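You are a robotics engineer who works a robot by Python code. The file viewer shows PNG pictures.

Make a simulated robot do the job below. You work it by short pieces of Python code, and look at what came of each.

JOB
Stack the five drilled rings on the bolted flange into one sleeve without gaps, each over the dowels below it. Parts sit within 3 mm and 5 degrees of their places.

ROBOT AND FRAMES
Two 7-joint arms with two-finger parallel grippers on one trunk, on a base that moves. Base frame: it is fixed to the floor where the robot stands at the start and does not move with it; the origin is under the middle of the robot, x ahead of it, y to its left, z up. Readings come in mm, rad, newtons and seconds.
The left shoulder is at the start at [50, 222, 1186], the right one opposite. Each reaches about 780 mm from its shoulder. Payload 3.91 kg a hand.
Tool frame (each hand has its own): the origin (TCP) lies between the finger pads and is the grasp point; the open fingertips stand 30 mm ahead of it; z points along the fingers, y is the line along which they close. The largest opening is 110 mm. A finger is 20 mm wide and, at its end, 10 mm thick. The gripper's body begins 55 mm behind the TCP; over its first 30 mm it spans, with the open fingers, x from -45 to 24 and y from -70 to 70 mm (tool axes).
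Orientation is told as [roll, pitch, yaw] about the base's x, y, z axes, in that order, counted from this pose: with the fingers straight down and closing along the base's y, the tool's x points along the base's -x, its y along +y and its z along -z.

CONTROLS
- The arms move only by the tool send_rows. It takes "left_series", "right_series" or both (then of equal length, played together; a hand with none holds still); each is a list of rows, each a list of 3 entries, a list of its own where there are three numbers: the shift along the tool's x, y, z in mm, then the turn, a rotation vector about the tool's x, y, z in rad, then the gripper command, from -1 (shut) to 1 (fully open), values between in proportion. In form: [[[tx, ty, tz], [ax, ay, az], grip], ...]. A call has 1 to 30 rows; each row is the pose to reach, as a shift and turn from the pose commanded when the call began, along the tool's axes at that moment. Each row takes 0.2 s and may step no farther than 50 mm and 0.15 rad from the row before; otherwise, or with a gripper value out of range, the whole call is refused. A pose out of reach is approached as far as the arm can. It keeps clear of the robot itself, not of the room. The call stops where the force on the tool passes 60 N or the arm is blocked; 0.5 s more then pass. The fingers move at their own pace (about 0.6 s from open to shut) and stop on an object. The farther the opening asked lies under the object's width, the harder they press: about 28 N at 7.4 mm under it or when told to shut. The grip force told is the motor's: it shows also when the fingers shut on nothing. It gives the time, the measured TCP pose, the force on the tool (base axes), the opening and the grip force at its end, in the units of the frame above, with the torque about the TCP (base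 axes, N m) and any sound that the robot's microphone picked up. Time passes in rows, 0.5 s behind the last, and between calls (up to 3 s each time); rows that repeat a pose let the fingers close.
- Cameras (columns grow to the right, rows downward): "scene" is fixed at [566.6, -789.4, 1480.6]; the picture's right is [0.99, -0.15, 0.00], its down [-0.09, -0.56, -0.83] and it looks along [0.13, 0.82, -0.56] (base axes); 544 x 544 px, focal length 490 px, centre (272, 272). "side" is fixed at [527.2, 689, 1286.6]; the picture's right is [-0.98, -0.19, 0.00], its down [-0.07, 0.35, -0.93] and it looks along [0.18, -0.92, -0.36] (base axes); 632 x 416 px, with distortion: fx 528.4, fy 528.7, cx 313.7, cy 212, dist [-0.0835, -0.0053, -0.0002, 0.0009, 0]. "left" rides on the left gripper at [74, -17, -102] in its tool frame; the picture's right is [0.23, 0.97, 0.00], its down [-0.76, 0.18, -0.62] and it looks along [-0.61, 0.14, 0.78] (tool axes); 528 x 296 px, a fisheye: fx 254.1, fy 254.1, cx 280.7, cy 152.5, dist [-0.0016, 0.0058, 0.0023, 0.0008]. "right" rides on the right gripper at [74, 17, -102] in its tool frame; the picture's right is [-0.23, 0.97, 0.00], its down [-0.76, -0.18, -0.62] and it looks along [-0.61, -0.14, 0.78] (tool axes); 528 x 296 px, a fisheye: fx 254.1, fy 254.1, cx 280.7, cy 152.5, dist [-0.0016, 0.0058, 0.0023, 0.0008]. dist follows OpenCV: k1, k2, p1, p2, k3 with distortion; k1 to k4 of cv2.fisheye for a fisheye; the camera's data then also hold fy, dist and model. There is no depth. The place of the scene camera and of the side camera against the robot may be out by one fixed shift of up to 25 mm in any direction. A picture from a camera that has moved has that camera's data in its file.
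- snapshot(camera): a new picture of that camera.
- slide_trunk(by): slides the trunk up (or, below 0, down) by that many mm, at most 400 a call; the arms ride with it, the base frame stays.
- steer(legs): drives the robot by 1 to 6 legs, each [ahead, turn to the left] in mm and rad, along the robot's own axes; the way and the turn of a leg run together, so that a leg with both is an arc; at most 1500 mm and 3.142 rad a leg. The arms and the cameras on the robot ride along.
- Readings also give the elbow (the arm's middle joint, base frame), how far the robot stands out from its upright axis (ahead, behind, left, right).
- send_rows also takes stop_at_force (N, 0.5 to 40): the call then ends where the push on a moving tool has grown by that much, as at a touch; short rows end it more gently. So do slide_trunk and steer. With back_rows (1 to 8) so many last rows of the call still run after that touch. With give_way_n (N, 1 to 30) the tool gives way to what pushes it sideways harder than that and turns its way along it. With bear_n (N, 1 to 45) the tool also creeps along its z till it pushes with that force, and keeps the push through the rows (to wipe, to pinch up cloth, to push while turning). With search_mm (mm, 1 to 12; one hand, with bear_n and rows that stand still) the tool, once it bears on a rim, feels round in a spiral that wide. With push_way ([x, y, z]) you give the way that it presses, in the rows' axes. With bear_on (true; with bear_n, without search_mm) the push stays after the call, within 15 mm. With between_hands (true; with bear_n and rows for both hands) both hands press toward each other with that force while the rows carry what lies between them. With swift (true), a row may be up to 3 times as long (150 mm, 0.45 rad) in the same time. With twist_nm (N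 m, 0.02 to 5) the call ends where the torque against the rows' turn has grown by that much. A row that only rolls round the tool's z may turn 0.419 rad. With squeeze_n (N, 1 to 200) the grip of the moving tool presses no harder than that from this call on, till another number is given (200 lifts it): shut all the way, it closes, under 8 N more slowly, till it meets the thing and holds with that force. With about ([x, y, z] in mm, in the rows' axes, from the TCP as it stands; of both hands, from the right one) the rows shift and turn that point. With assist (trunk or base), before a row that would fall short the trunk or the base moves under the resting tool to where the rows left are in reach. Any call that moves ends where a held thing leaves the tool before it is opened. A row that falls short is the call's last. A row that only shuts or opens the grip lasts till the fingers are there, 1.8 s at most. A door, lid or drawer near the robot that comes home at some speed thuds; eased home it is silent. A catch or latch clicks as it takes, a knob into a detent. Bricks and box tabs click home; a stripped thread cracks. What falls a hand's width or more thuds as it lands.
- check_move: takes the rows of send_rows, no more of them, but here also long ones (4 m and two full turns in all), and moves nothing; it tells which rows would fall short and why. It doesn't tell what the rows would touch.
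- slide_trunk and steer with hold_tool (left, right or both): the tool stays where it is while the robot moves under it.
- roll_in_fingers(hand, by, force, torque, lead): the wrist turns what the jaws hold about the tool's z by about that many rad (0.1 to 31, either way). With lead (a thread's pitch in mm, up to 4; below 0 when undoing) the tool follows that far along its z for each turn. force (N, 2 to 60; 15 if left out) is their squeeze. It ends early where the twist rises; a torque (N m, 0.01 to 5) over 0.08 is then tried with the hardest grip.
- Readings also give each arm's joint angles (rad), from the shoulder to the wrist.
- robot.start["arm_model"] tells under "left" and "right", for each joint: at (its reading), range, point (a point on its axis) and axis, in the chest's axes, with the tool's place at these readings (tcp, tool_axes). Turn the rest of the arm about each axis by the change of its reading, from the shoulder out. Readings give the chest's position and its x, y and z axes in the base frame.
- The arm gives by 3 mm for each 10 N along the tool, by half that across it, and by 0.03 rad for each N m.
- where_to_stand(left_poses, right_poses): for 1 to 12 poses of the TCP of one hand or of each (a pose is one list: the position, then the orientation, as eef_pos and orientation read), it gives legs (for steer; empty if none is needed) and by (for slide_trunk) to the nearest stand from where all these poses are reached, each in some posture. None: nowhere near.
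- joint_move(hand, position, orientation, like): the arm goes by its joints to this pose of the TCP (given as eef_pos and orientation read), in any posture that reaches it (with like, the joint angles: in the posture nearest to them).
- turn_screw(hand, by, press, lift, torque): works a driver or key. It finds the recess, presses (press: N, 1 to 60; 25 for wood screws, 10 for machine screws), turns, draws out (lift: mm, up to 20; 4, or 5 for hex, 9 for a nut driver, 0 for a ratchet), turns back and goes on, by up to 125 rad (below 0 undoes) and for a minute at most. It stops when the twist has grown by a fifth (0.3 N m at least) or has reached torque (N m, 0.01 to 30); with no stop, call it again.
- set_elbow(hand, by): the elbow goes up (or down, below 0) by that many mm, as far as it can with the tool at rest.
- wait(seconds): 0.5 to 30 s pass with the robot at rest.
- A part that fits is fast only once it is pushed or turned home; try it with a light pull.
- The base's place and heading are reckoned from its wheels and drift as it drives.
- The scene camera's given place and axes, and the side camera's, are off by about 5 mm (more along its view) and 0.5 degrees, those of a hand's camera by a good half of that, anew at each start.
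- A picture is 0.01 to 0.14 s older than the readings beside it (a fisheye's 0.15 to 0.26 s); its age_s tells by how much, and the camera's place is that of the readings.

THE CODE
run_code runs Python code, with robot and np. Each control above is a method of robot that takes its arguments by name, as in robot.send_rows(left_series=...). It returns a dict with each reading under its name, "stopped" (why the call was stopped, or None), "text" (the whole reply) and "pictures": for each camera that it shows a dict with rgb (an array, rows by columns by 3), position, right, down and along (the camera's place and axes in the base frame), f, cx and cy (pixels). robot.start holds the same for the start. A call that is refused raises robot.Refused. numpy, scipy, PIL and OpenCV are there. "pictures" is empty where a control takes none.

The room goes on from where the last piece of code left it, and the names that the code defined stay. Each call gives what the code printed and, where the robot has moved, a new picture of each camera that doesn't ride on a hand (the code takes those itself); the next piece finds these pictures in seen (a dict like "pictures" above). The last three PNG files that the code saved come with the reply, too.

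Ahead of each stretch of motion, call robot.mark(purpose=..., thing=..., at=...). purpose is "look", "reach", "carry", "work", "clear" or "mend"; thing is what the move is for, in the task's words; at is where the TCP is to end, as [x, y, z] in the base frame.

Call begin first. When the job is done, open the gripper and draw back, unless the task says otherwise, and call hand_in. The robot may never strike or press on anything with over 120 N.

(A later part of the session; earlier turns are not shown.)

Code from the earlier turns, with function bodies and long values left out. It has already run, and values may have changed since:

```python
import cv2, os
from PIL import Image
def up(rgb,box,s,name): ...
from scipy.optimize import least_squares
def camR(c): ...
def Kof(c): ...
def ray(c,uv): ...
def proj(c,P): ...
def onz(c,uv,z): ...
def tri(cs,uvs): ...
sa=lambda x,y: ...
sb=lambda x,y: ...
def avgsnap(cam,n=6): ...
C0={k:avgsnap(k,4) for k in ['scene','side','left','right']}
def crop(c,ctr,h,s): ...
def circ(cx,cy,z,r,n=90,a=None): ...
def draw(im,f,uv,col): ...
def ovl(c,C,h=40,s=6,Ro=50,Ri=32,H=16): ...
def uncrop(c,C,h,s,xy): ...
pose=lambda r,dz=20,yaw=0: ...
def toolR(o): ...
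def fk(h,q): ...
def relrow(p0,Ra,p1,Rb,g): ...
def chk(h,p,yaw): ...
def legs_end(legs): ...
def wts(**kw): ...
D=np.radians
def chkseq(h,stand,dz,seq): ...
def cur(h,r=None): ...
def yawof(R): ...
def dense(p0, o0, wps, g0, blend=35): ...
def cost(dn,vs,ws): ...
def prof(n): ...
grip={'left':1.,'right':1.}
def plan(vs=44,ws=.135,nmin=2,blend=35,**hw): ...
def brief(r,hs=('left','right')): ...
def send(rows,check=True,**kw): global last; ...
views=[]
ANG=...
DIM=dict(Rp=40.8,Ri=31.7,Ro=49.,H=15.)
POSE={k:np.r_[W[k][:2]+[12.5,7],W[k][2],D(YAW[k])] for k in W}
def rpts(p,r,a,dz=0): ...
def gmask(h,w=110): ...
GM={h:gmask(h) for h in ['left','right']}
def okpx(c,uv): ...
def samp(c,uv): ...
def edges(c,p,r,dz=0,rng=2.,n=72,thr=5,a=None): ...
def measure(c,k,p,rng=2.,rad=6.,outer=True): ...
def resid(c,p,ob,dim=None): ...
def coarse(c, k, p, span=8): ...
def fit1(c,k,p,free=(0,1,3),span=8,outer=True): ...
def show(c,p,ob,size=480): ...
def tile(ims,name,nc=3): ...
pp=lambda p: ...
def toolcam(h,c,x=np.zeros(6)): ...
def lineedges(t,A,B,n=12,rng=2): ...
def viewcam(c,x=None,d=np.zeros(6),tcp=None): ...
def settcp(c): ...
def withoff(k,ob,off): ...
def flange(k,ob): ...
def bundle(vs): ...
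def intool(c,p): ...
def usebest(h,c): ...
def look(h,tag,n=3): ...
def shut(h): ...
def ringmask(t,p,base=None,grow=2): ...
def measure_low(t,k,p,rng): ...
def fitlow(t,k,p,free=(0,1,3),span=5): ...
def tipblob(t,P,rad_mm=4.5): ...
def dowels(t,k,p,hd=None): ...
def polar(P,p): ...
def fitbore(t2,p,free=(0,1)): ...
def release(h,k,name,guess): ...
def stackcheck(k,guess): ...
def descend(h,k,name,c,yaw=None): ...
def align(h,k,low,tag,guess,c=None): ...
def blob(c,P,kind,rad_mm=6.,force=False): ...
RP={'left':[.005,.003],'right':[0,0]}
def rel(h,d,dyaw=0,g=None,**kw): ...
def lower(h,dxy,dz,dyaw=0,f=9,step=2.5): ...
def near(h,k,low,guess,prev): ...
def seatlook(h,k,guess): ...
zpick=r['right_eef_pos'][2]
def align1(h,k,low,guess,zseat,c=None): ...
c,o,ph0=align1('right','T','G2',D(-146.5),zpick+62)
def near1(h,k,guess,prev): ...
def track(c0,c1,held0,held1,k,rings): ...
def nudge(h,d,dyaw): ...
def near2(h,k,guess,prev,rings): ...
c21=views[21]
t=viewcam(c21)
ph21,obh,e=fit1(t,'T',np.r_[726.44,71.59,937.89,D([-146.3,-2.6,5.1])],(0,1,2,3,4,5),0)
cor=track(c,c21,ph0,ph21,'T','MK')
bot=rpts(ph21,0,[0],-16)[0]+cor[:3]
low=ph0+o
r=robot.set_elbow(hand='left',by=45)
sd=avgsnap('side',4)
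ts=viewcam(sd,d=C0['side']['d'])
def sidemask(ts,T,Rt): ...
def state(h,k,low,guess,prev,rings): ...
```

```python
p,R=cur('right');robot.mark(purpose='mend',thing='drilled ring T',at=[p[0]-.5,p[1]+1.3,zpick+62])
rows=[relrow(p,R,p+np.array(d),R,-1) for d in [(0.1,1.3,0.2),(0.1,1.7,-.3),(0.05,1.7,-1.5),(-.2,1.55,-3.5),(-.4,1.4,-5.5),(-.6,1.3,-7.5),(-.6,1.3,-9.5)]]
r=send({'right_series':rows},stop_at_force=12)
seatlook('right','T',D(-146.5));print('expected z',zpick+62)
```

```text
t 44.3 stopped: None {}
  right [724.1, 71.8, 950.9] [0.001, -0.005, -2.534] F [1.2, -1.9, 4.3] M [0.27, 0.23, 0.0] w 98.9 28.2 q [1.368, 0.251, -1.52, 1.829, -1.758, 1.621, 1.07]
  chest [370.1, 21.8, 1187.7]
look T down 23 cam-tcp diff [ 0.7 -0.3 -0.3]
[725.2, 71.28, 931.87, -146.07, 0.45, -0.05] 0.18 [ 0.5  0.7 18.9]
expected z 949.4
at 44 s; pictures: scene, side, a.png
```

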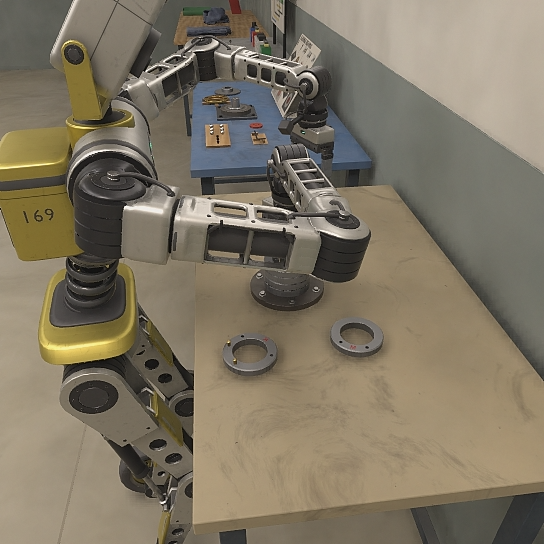

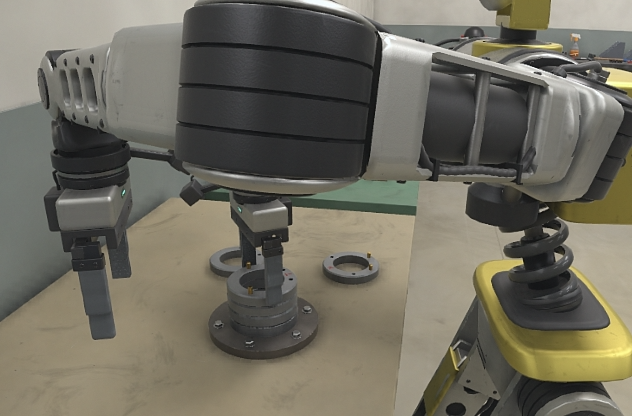

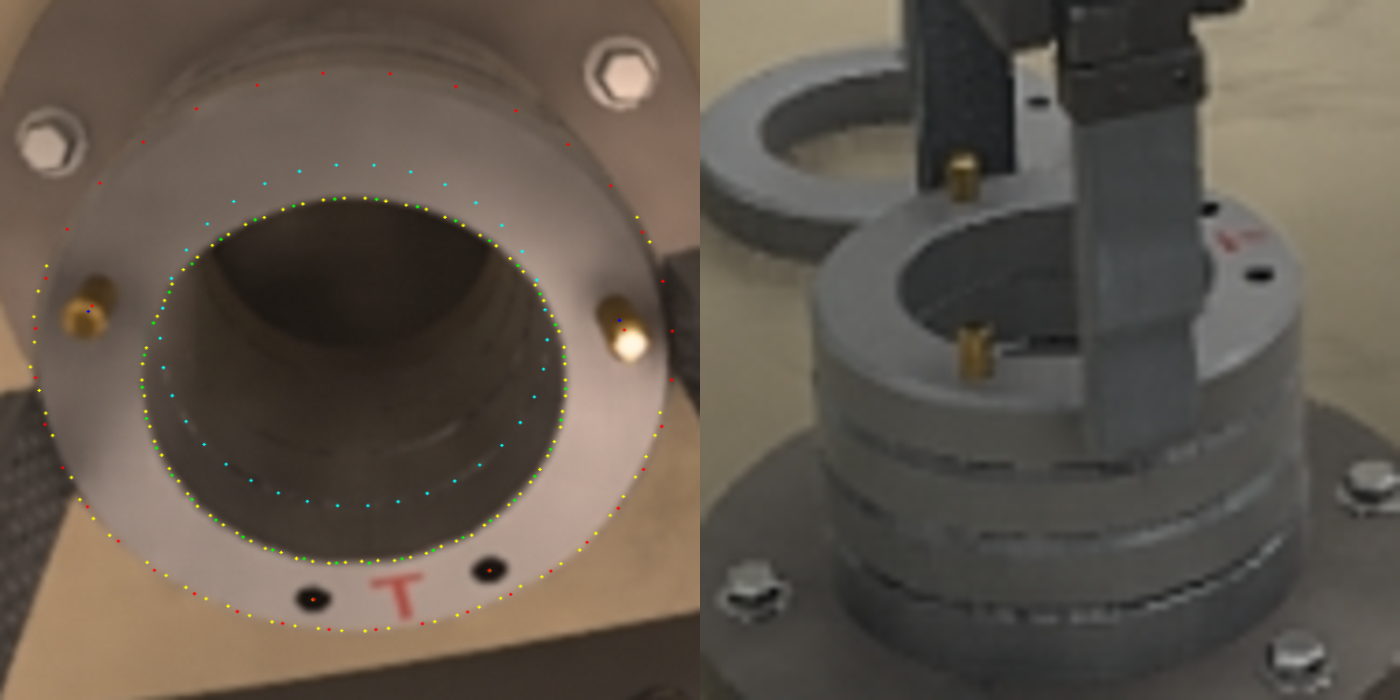

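```python
ph=release('right','T','drilled ring T',D(-146.1))
assert abs(ph[2]-931)<2.5
def stagger(first,second,k):
    (n1,a),=first.items();(n2,b),=second.items();b=[[[0,0,0],[0,0,0],grip[n2.split('_')[0]]]]*k+b
    n=max(len(a),len(b));return {n1:a+[a[-1]]*(n-len(a)),n2:b+[b[-1]]*(n-len(b))}
p=cur('right')[0];K=POSE['K'];M=POSE['M']
ra=plan(right=[[p[0],p[1],1022,-143,1],[M[0]+35,M[1]-25,1005,-105,1]],blend=30)
la=plan(left=[[K[0]+8,K[1]+35,1025,28,1],[K[0]-5,K[1]-3,957,28,1]],blend=45)
rows=stagger(ra,la,5);print(len(rows['left_series']),robot.check_move(**rows)['text'])
lb=plan(left=[[K[0]+8,K[1]+35,1025,28,1],[K[0]-3,K[1]-2,957,28,1],[K[0]-3,K[1]-2,886,28,1]],blend=45);print(robot.check_move(**stagger(ra,lb,5))['text'])
```

```text
t 45.3 stopped: None {'left_mean force': [-0.2, -0.16, 0.05], 'right_mean force': [-0.12, 0.11, -1.93]}
  right [724.3, 72.0, 951.0] [-0.001, -0.007, -2.534] F [-0.8, 0.7, 0.6] M [0.0, 0.0, 0.02] w 110.1 0.0 q [1.368, 0.253, -1.52, 1.827, -1.754, 1.621, 1.068]
  chest [370.2, 22.0, 1187.6]
look T free 24 cam-tcp diff [ 0.  -0.1 -0.6]
placed [725.17, 71.52, 931.65, -146.02, 0.35, -0.22] 0.18
placed flat [725.07, 71.52, 931.37, -145.91] 0.19
dowels [[40.81, 314.16], [40.58, 84.28]]
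19 every row is in reach
every row is in reach
at 45 s; pictures: scene, side
```

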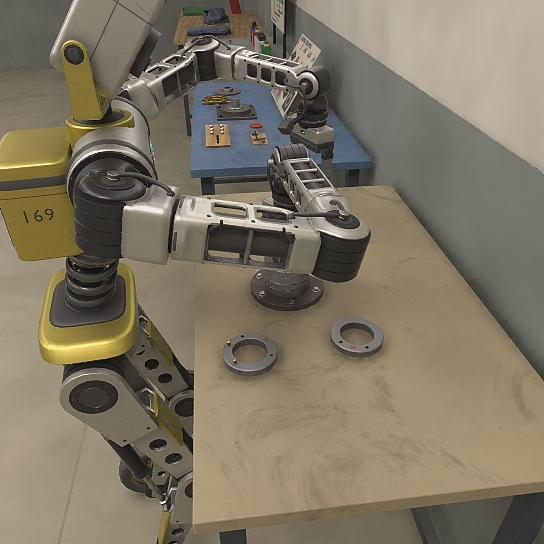

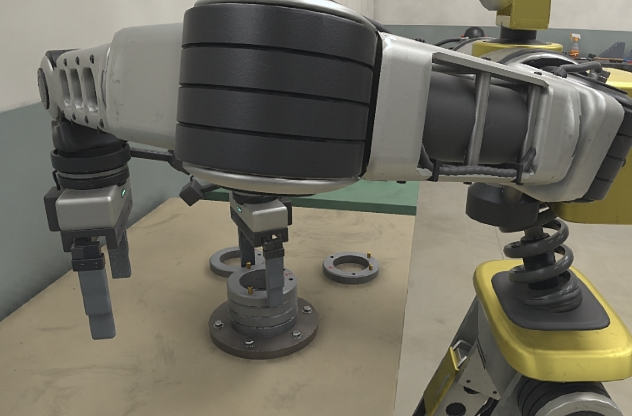

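```python
robot.mark(purpose='reach',thing='drilled ring K (left hand); right hand clears toward ring M',at=[K[0]-3,K[1]-2,957])
r=send(rows)
a=look('left','over K');b=look('right','near M')
obs=stackcheck('T',np.r_[725.3,71.2,930.8,D(-146)])
Image.fromarray(np.vstack([a['rgb'],b['rgb']])).resize((1056,1184),Image.BICUBIC).save('b.png')
```

```text
t 49.8 stopped: None {}
  right [860.9, -133.9, 999.3] [0.004, -0.003, -1.834] F [-0.4, 0.1, 0.2] M [0.02, 0.02, 0.0] w 110.1 0.0 q [1.449, 0.782, -1.4, 1.682, -1.653, 1.665, -0.307]
  left [620.2, -130.6, 958.4] [0.002, 0.001, 0.491] F [0.4, 0.2, 0.3] M [0.0, 0.01, 0.03] w 110.3 0.1 q [1.726, -0.408, -1.796, 1.569, -1.417, 1.286, -0.824]
  chest [369.2, 23.0, 1188.7]
look over K 25 cam-tcp diff [-0.4  0.4 -1.4]
look near M 26 cam-tcp diff [-0.5  0.3  1.6]
side T [724.92, 71.52, 930.8, -145.03] 0.16
scene T [729.03, 73.65, 930.8, -145.18] 0.38
stereo [724.93, 72.17, 931.23, -145.32] F [724.93, 71.46, 883.04, 179.02]
at 50 s; pictures: scene, side, a.png, b.png
```

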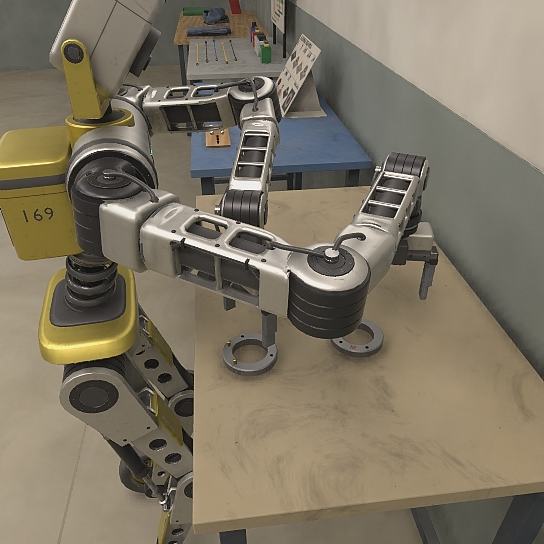

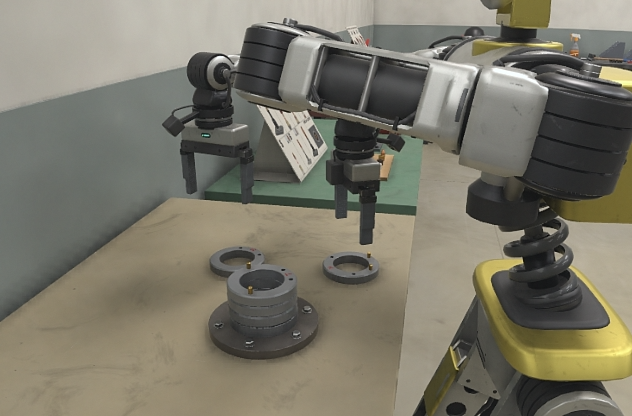

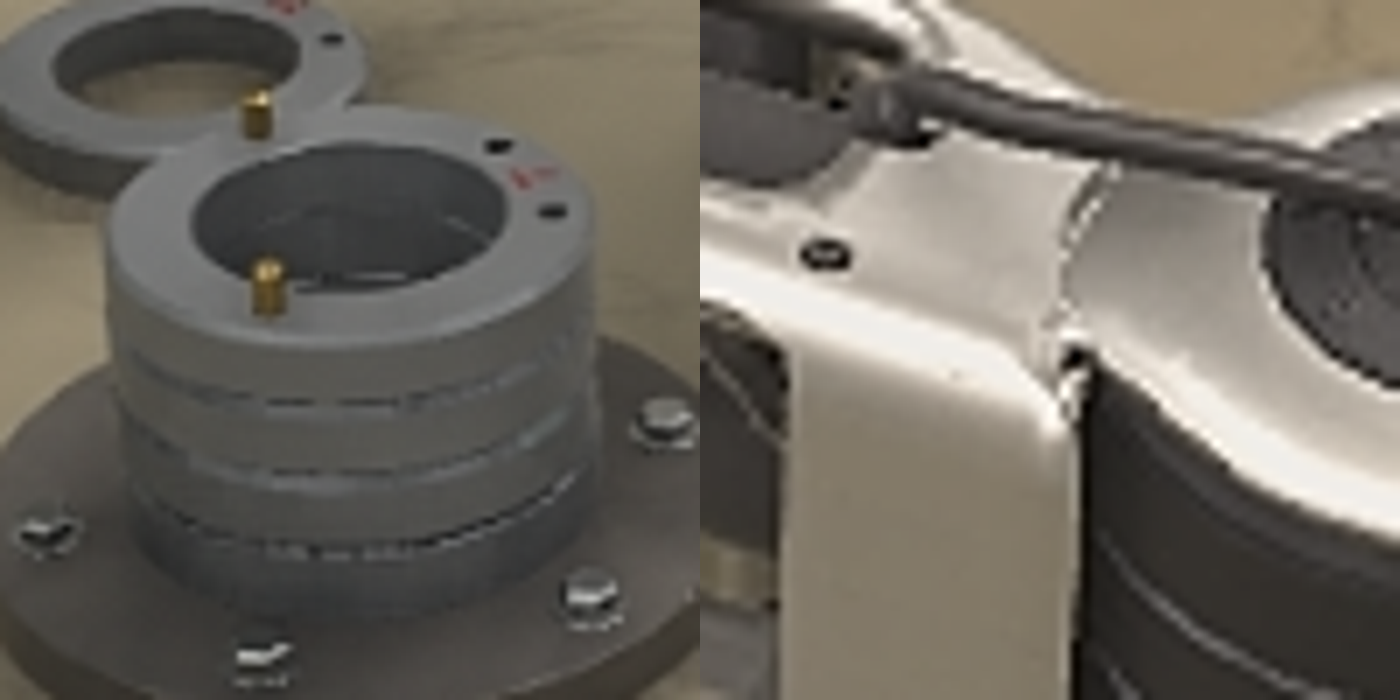

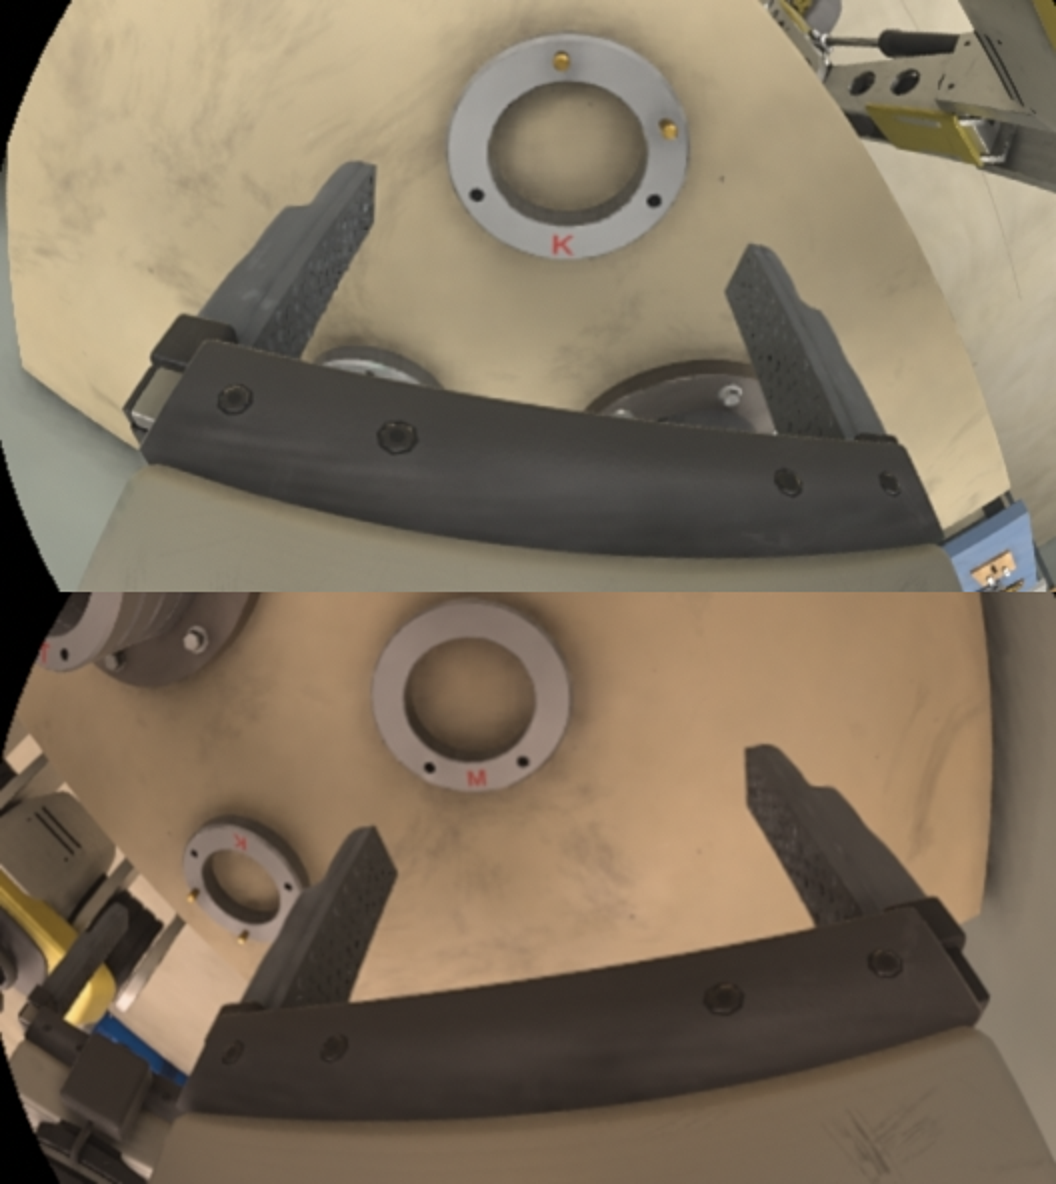

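```python
POSE['T2']=np.r_[724.92,71.52,930.8,D(-145.6)];ANG['T']['d']=[100,230.1]
pg,it=descend('left','K','drilled ring K',views[25],28)
assert abs(it[0])<3.5 and abs(it[1])<3.5 and 15.5<it[2]<23.5
r=shut('left');assert 96<r['left_gripper_width']<102
RP['left']=r['left_orientation'][:2];zpick=r['left_eef_pos'][2]
tgt=-145.6+np.mean(ANG['T']['d']);print('target',tgt)
F=POSE['T2'];yw=np.degrees(r['left_orientation'][2])+tgt-np.degrees(pg[3]);p0=cur('left')[0]
goal=np.array([722.3,69.1])-(toolR([0,0,D(yw)])@[it[0],-.8,0])[:2]
robot.mark(purpose='carry',thing='drilled ring K',at=[goal[0],goal[1],zpick+78])
r=send(plan(left=[[p0[0],p0[1],1012,26,-1,*RP['left']],[goal[0],goal[1],zpick+78+41,yw,-1,*RP['left']]],blend=55))
c,o,ph0,ps,pls=align('left','K','T2','K over T',D(tgt))
```

```text
ring [619.37, -128.15, 868.48, 39.16]
t 51.3 stopped: None {}
  left [618.4, -126.8, 887.2] [0.004, 0.001, 0.492] F [-0.5, 0.2, -1.3] M [-0.03, 0.01, 0.01] w 110.3 0.0 q [1.496, -0.41, -1.895, 1.522, -1.625, 1.274, -0.81]
  chest [368.9, 23.1, 1188.9]
look at K 27 cam-tcp diff [ 0.2 -0.3  0.6]
[619.03, -129.1, 871.2, 38.96] 0.23 in tool [ 0.53 -2.19 16.3 ]
   holes [[40.83, 334.13], [40.93, 103.64]] dowels [[41.66, 155.37], [42.59, 223.84]]
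t 52.2 stopped: None {'left_mean force': [0.05, -0.65, 0.47], 'right_mean force': [0.33, -0.32, 0.01]}
  left [617.6, -127.1, 887.7] [0.002, 0.0, 0.485] F [-0.2, -0.6, 0.3] M [0.22, 0.07, 0.03] w 99.6 27.9 q [1.496, -0.41, -1.897, 1.524, -1.625, 1.272, -0.813]
  chest [369.3, 22.8, 1188.7]
target 19.450000000000017
t 54.7 stopped: None {}
  left [723.7, 71.0, 1006.0] [0.002, 0.001, 0.148] F [-0.3, -0.2, -6.1] M [-0.02, -0.01, 0.03] w 99.6 28.0 q [1.681, 0.316, -1.66, 1.901, -1.491, 1.487, -1.529]
  chest [369.5, 22.8, 1188.7]
look K over T 28 cam-tcp diff [-0.4 -0.2 -1. ]
held [722.98, 70.12, 988.78, 19.32, 0.16, 0.37] 0.2
held flat [723.0, 70.22, 988.61, 19.15] 0.21 in tool [ 0.56 -0.65 16.88]
low [722.84, 70.22, 930.8, -145.6] 0.21 offset [ -0.16  -0.   -57.81]
low z [704.21, 62.34, 972.29, -212.82] 0.01 offset [-18.8   -7.88 -16.32]
side held [726.26, 74.58, 988.61, 17.59] 0.16
side low [724.99, 71.31, 930.8, -145.23] 0.1 offset [-1.28 -3.27]
JOINT offset [-3.64, 4.65, -54.21, -171.26] gap 38.2 low [719.37, 74.87, 934.42, -152.14]
holes [[40.72, 314.17], [40.85, 84.07]] dowels [[44.76, 310.46], [35.16, 81.83]] visible [ True  True]
dowel-hole [[-2.97, -0.2], [-2.86, -1.18]]
at 55 s; pictures: scene, side, b.png, a.png
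```

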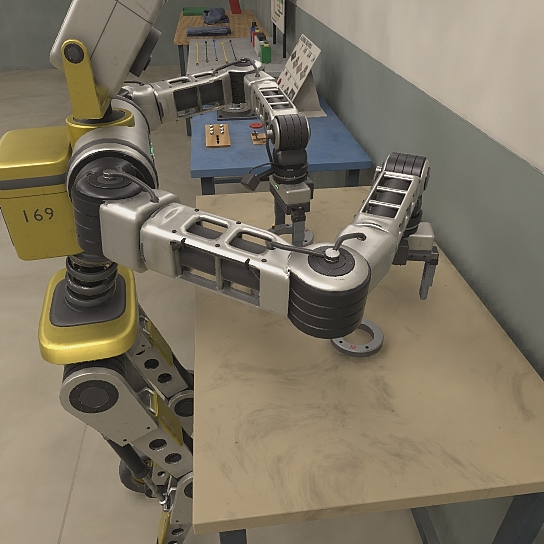

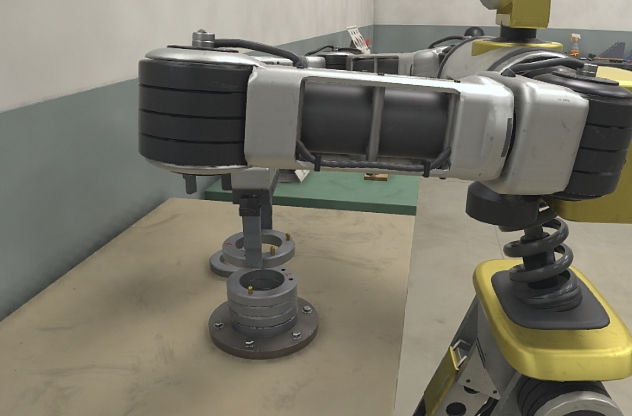

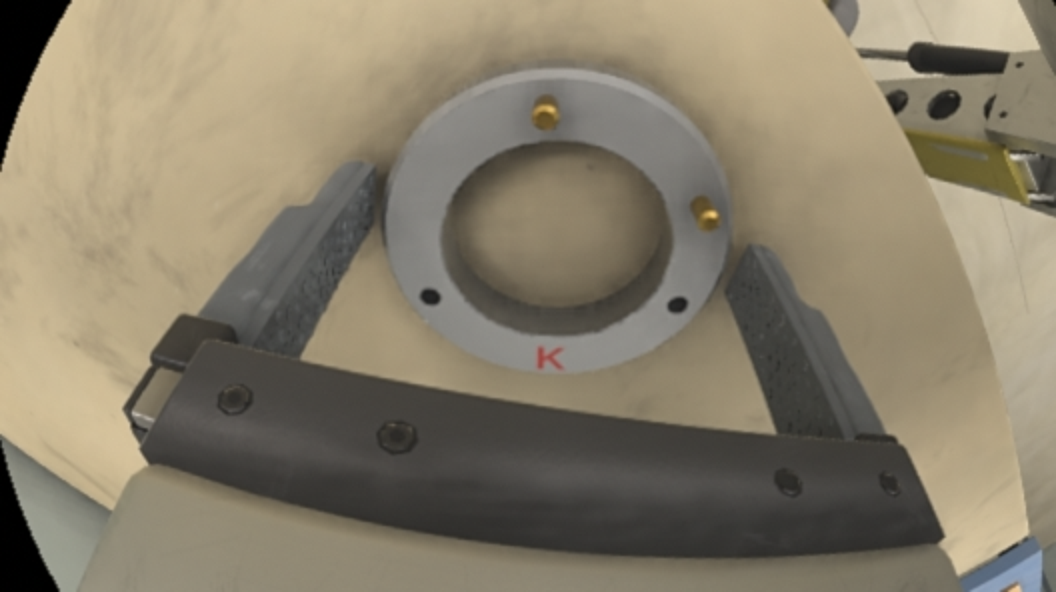

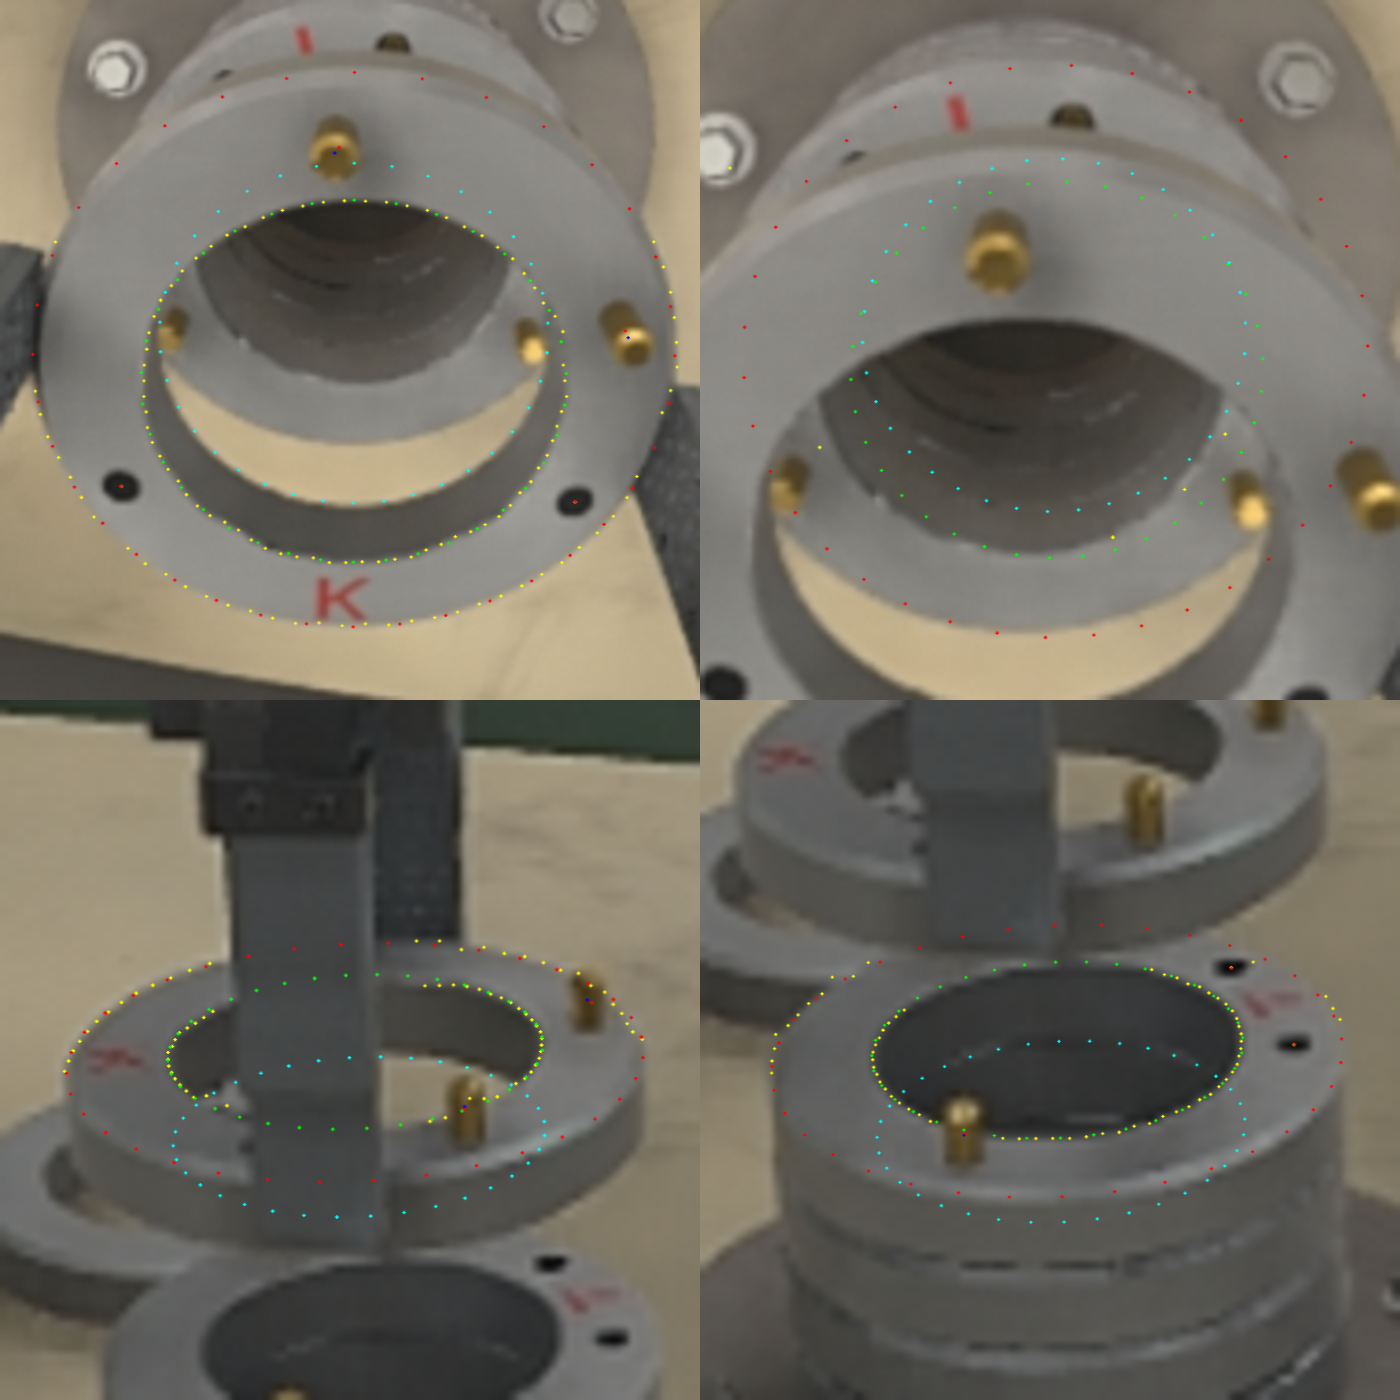

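```python
def align2(h,k,low,guess,c=None):
    c=c or look(h,k+' over');t=viewcam(c);T,Rt=c['tcp2'];kl=low[0]
    ph,obh,e=fit1(t,k,np.r_[T+Rt@[0,0,18],guess,0,0],(0,1,2,3,4,5),3);print('held',pp(ph),round(e,2))
    ph0,obh,e=fit1(t,k,ph[:4],(0,1,2,3),0);print('held flat',pp(ph0),round(e,2),'in tool',intool(c,ph0).round(2))
    t2=dict(t);t2['mask']=ringmask(t,ph,GM[h],1.5).astype(np.uint8)
    pf,obf,e=fitlow(t2,kl,POSE[low],(0,1));print('low',pp(pf),round(e,2),'offset',(pf-ph0)[:3].round(2))
    pf2,obf2,e=fitlow(t2,kl,pf,(0,1,2),0);print('low z',pp(pf2),round(e,2),'offset',(pf2-ph0)[:3].round(2));obf2=[q for q in obf2 if q[0] in 'io']
    sd=avgsnap('side',4);ts=viewcam(sd,d=C0['side']['d']);ts['mask']=sidemask(ts,T,Rt);L=POSE[low]
    ps,obs_,e=fit1(ts,k,ph0,(0,1),4);obs_=[q for q in (measure_low(ts,k,ps,1.5) if ANG[k]['d'] else obs_) if q[0]!='d'];print('side held',pp(ps),round(e,2),'across',((L-ps)[:2]@[.95,.3]).round(2))
    def f(x):
        o=np.r_[x[:3],0];a=np.r_[x[3:6],pf[3]];hh=np.r_[x[3:6]-x[:3],ph0[3]]
        return np.r_[resid(t,hh,obh),resid(t2,a,obf2),resid(ts,np.r_[L[:3]-x[:3],ph0[3]],obs_)]
    s=least_squares(f,np.r_[(pf2-ph0)[:3],pf2[:3]],loss='soft_l1',f_scale=.15);pl=np.r_[s.x[3:6],pf[3]];o=np.r_[s.x[:3],0];print('JOINT offset',pp(o),'gap',round(-o[2]-16,1))
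    hs=np.vstack([onz(t,q[2],ph0[2]) for q in obh if q[0]=='h']);ds=dowels(t,kl,pl);print('holes',polar(hs,ph0),'dowels',polar(ds,pl))
    print('dowel-hole',[(d-hs[np.argmin(np.linalg.norm((hs-d)[:,:2],axis=1))])[:2].round(2).tolist() for d in ds])
    im,f=crop(t,proj(t,pl[:3])[0]+[0,20],70,6)
    for P in rpts(pl,DIM['Rp'],D(ANG[kl]['d'])):
        draw(im,f,proj(t,circ(*P,2.8,12)),(0,255,0));draw(im,f,proj(t,circ(P[0],P[1],P[2]+10,1.9,10)),(255,0,0))
    for ty,_,q,n in obf2: draw(im,f,q,(255,255,0))
    tile([im,show(ts,np.r_[L[:3]-o[:3],ph0[3]],obs_,840)],'a.png');return c,o,ph0
POSE['T2']=np.r_[724.96,71.4,930.8,D(-145.5)]
c,o,ph0=align2('left','K','T2',D(19.3),views[28])
```

```text
held [722.98, 70.12, 988.78, 19.32, 0.15, 0.39] 0.2
held flat [723.0, 70.22, 988.61, 19.15] 0.21 in tool [ 0.56 -0.65 16.88]
low [722.83, 70.22, 930.8, -145.5] 0.21 offset [ -0.17  -0.   -57.81]
low z [721.41, 69.62, 933.03, -145.5] 0.18 offset [ -1.59  -0.6  -55.59]
side held [726.27, 74.62, 988.61, 19.15] 0.2 across -2.21
JOINT offset [-1.61, -0.45, -56.14, 0.0] gap 40.1
holes [[40.72, 314.17], [40.85, 84.07]] dowels [[40.35, 314.12], [40.88, 84.72]]
dowel-hole [[-1.86, -0.21], [-2.03, -0.38]]
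at 55 s; pictures: a.png
```

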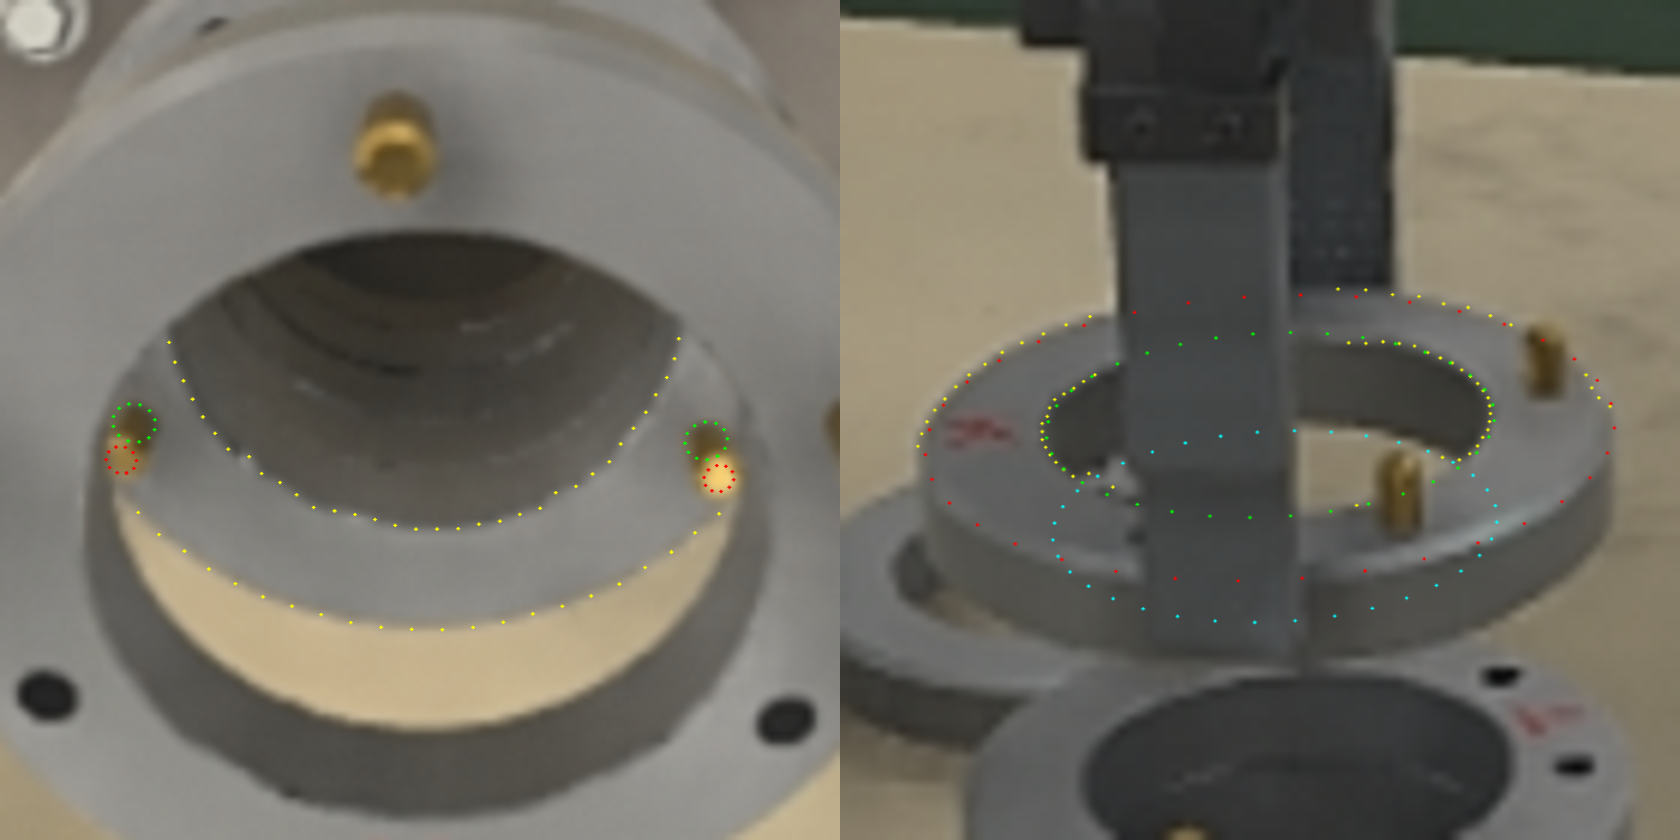

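```python
o[3]=D(.35);o[:2]=[-1.7,-.45]
send(rel('left',[-1.75,-.45,-27.5],.35,vs=14))
off,so=state('left','K','T2',D([19.5,0,0]),(c,o,ph0),'M')
c1=views[-1];t=viewcam(c1);T,Rt=c1['tcp2'];ph1,_,_=fit1(t,'K',np.r_[T+Rt@intool(c,ph0),D(19.5)],(0,1,2,3),0);t2=dict(t);t2['mask']=ringmask(t,ph1,GM['left'],1.5);pl,obl,e=fitbore(t2,ph1+np.r_[off,0]-[0,0,16,0]);print('bore',(pl-ph1).round(2),e)
```

```text
t 55.8 stopped: None {}
  left [722.1, 69.9, 978.5] [0.002, -0.001, 0.157] F [-0.1, -0.3, -5.6] M [0.02, 0.01, 0.01] w 99.6 28.3 q [1.632, 0.309, -1.703, 1.902, -1.553, 1.445, -1.508]
  chest [369.6, 22.9, 1188.7]
look K state 29 cam-tcp diff [0.3 0.7 0.1]
held [721.84, 69.48, 961.72, 19.81, 0.16, 0.22] 0.18
   bolt [669. 105. 870.] [-0.63 -0.38] 0.95
   table [610. 320. 853.] [-0.18 -1.48] 0.94
   table [660. 220. 853.] [-0.23 -0.99] 0.97
   table [660. 320. 853.] [ 0.53 -1.74] 0.9
   table [660. 370. 853.] [ 0.33 -1.45] 0.96
   table [660. 420. 853.] [ 0.79 -2.05] 0.96
   table [710. 420. 853.] [ 0.84 -1.41] 0.96
   table [760. 420. 853.] [ 0.83 -1.69] 0.94
  ring M [1.14 1.98 0.   0.01] 0.12 0.15
pose correction [-0.37, -0.23, 1.03, -0.01, -0.0, -0.48] ring [-0.38 -0.23  1.03] rms 0.61
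HAND bottom offset [ -0.09   0.48 -14.29] yaw 0.17
SIDE [724.7, 72.08, 961.09, 17.48, 0.16, 0.22] 0.19 bottom offset [  0.32  -0.72 -14.29] n2 [0.95 0.3 ] across: side 0.09 hand 0.06
bore [  1.     1.14 -30.29   0.  ] 0.27195740259665896
at 56 s; pictures: scene, side, a.png
```

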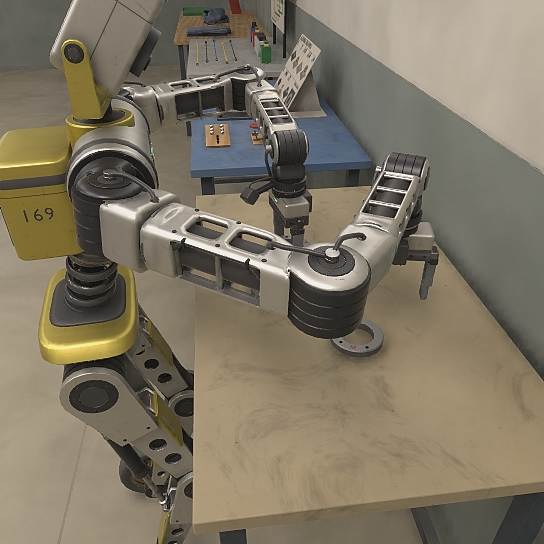

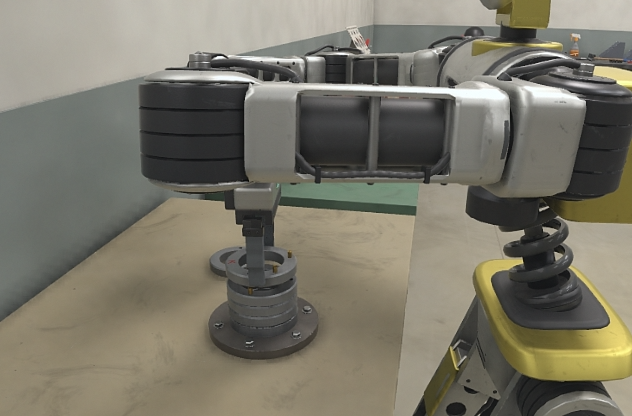

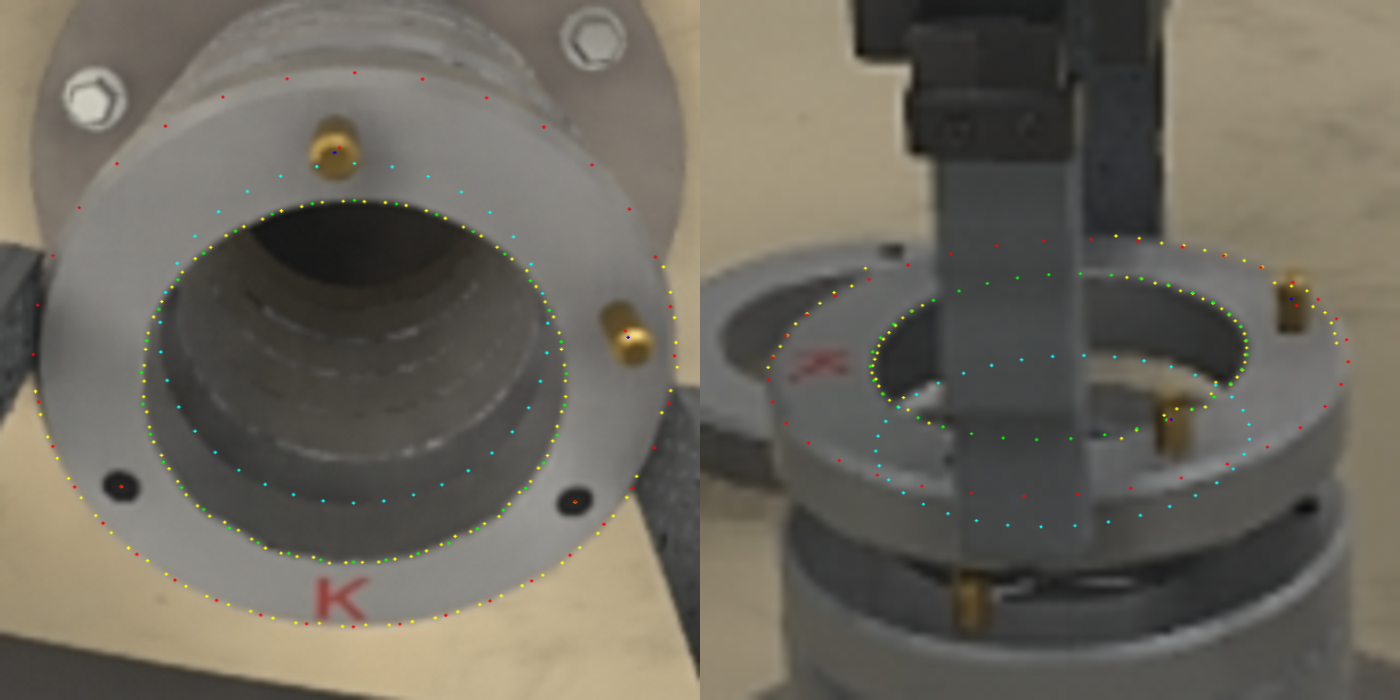

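```python
r=lower('left',[-.1,.4],17,.1,f=9)
seatlook('left','K',D(19.5));print('expected z',zpick+78)
```

```text
t 58.2 stopped: stopped in row 8 (left hand): the force on the tool changed by as much as was asked; the commanded pose now lies on the row's line, as far along as the tool got {}
  left [721.1, 71.2, 964.3] [0.002, -0.001, 0.157] F [-0.1, 0.6, -4.3] M [0.0, -0.01, -0.01] w 99.6 28.0 q [1.609, 0.307, -1.723, 1.901, -1.583, 1.428, -1.506]
  chest [369.5, 23.0, 1188.6]
sank [ 1.2 -1.  14.2]
look K down 30 cam-tcp diff [-0.2 -0.6  0.9]
[720.55, 70.15, 947.96, 19.86, 0.08, 0.26] 0.2 [ 0.6 -0.7 16.8]
expected z 965.7
at 58 s; pictures: scene, side, a.png
```

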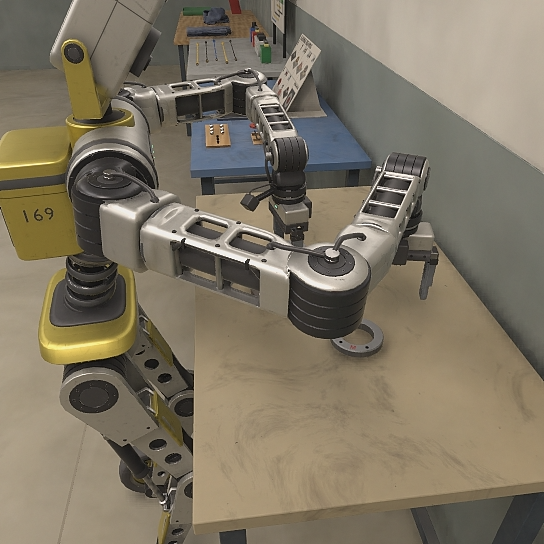

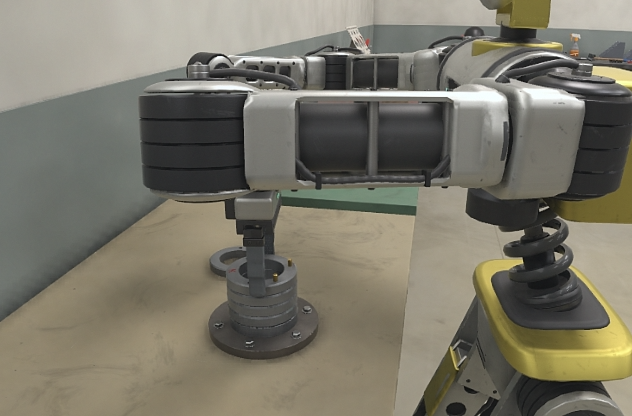

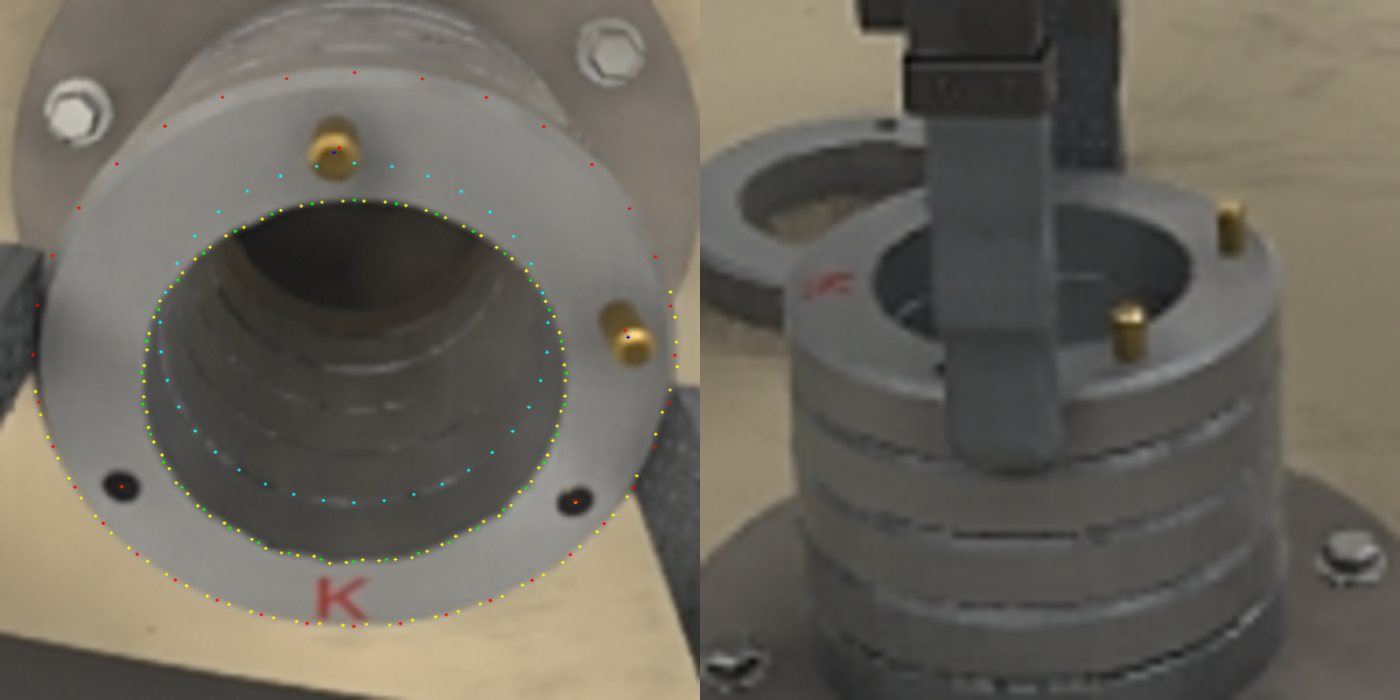

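```python
ph=release('left','K','drilled ring K',D(19.8))
assert abs(ph[2]-947.5)<2.5
p=cur('left')[0];robot.mark(purpose='clear',thing='drilled ring K',at=[820,295,1075])
r=send(plan(left=[[p[0],p[1],1032,9,1],[820,295,1075,15,1]],blend=35))
obs=stackcheck('K',np.r_[724.9,71.4,946.8,D(19.7)])
c=look('right','over M')
pg,it=descend('right','M','drilled ring M',c,-103)
```

```text
t 58.7 stopped: None {'left_mean force': [0.02, 0.08, -1.56], 'right_mean force': [0.27, -0.05, 0.2]}
  left [722.2, 69.3, 965.4] [0.002, -0.001, 0.157] F [-0.8, 0.6, 0.3] M [-0.01, 0.0, 0.0] w 110.2 0.1 q [1.607, 0.304, -1.723, 1.897, -1.583, 1.428, -1.506]
  chest [369.3, 22.9, 1188.8]
look K free 31 cam-tcp diff [-0.6  0.3 -0.2]
placed [721.14, 69.99, 948.39, 19.84, -0.01, 0.58] 0.18
placed flat [721.26, 70.1, 948.04, 19.73] 0.2
dowels [[40.85, 136.92], [42.71, 206.25]]
t 61.2 stopped: None {}
  left [819.3, 295.8, 1074.3] [-0.003, 0.0, 0.264] F [-0.2, -0.4, -0.2] M [-0.02, -0.03, 0.02] w 110.2 0.0 q [1.766, 0.794, -1.6, 1.62, -1.428, 1.672, -2.157]
  chest [369.2, 22.9, 1188.6]
side K [725.03, 70.94, 946.8, 19.64] 0.16
scene K [722.18, 69.71, 946.8, 25.3] 0.37
stereo [724.93, 70.59, 946.56, 19.48] F [724.93, 71.46, 883.04, 179.02]
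look over M 32 cam-tcp diff [-1.3 -1.5  0.6]
ring [826.11, -108.16, 868.93, 243.86]
t 63.0 stopped: None {}
  right [824.8, -106.9, 886.8] [0.001, 0.0, -1.8] F [0.3, -0.6, 0.4] M [0.0, -0.01, 0.0] w 110.1 0.1 q [1.239, 0.754, -1.503, 1.758, -1.841, 1.457, -0.222]
  chest [369.2, 22.9, 1188.6]
look at M 33 cam-tcp diff [-1.1 -1.2  0.7]
[824.94, -107.69, 866.0, 243.77] 0.24 in tool [-0.03  0.67 21.14]
   holes [[40.91, 207.9], [40.87, 279.57]] dowels
at 63 s; pictures: scene, side, a.png, b.png
```

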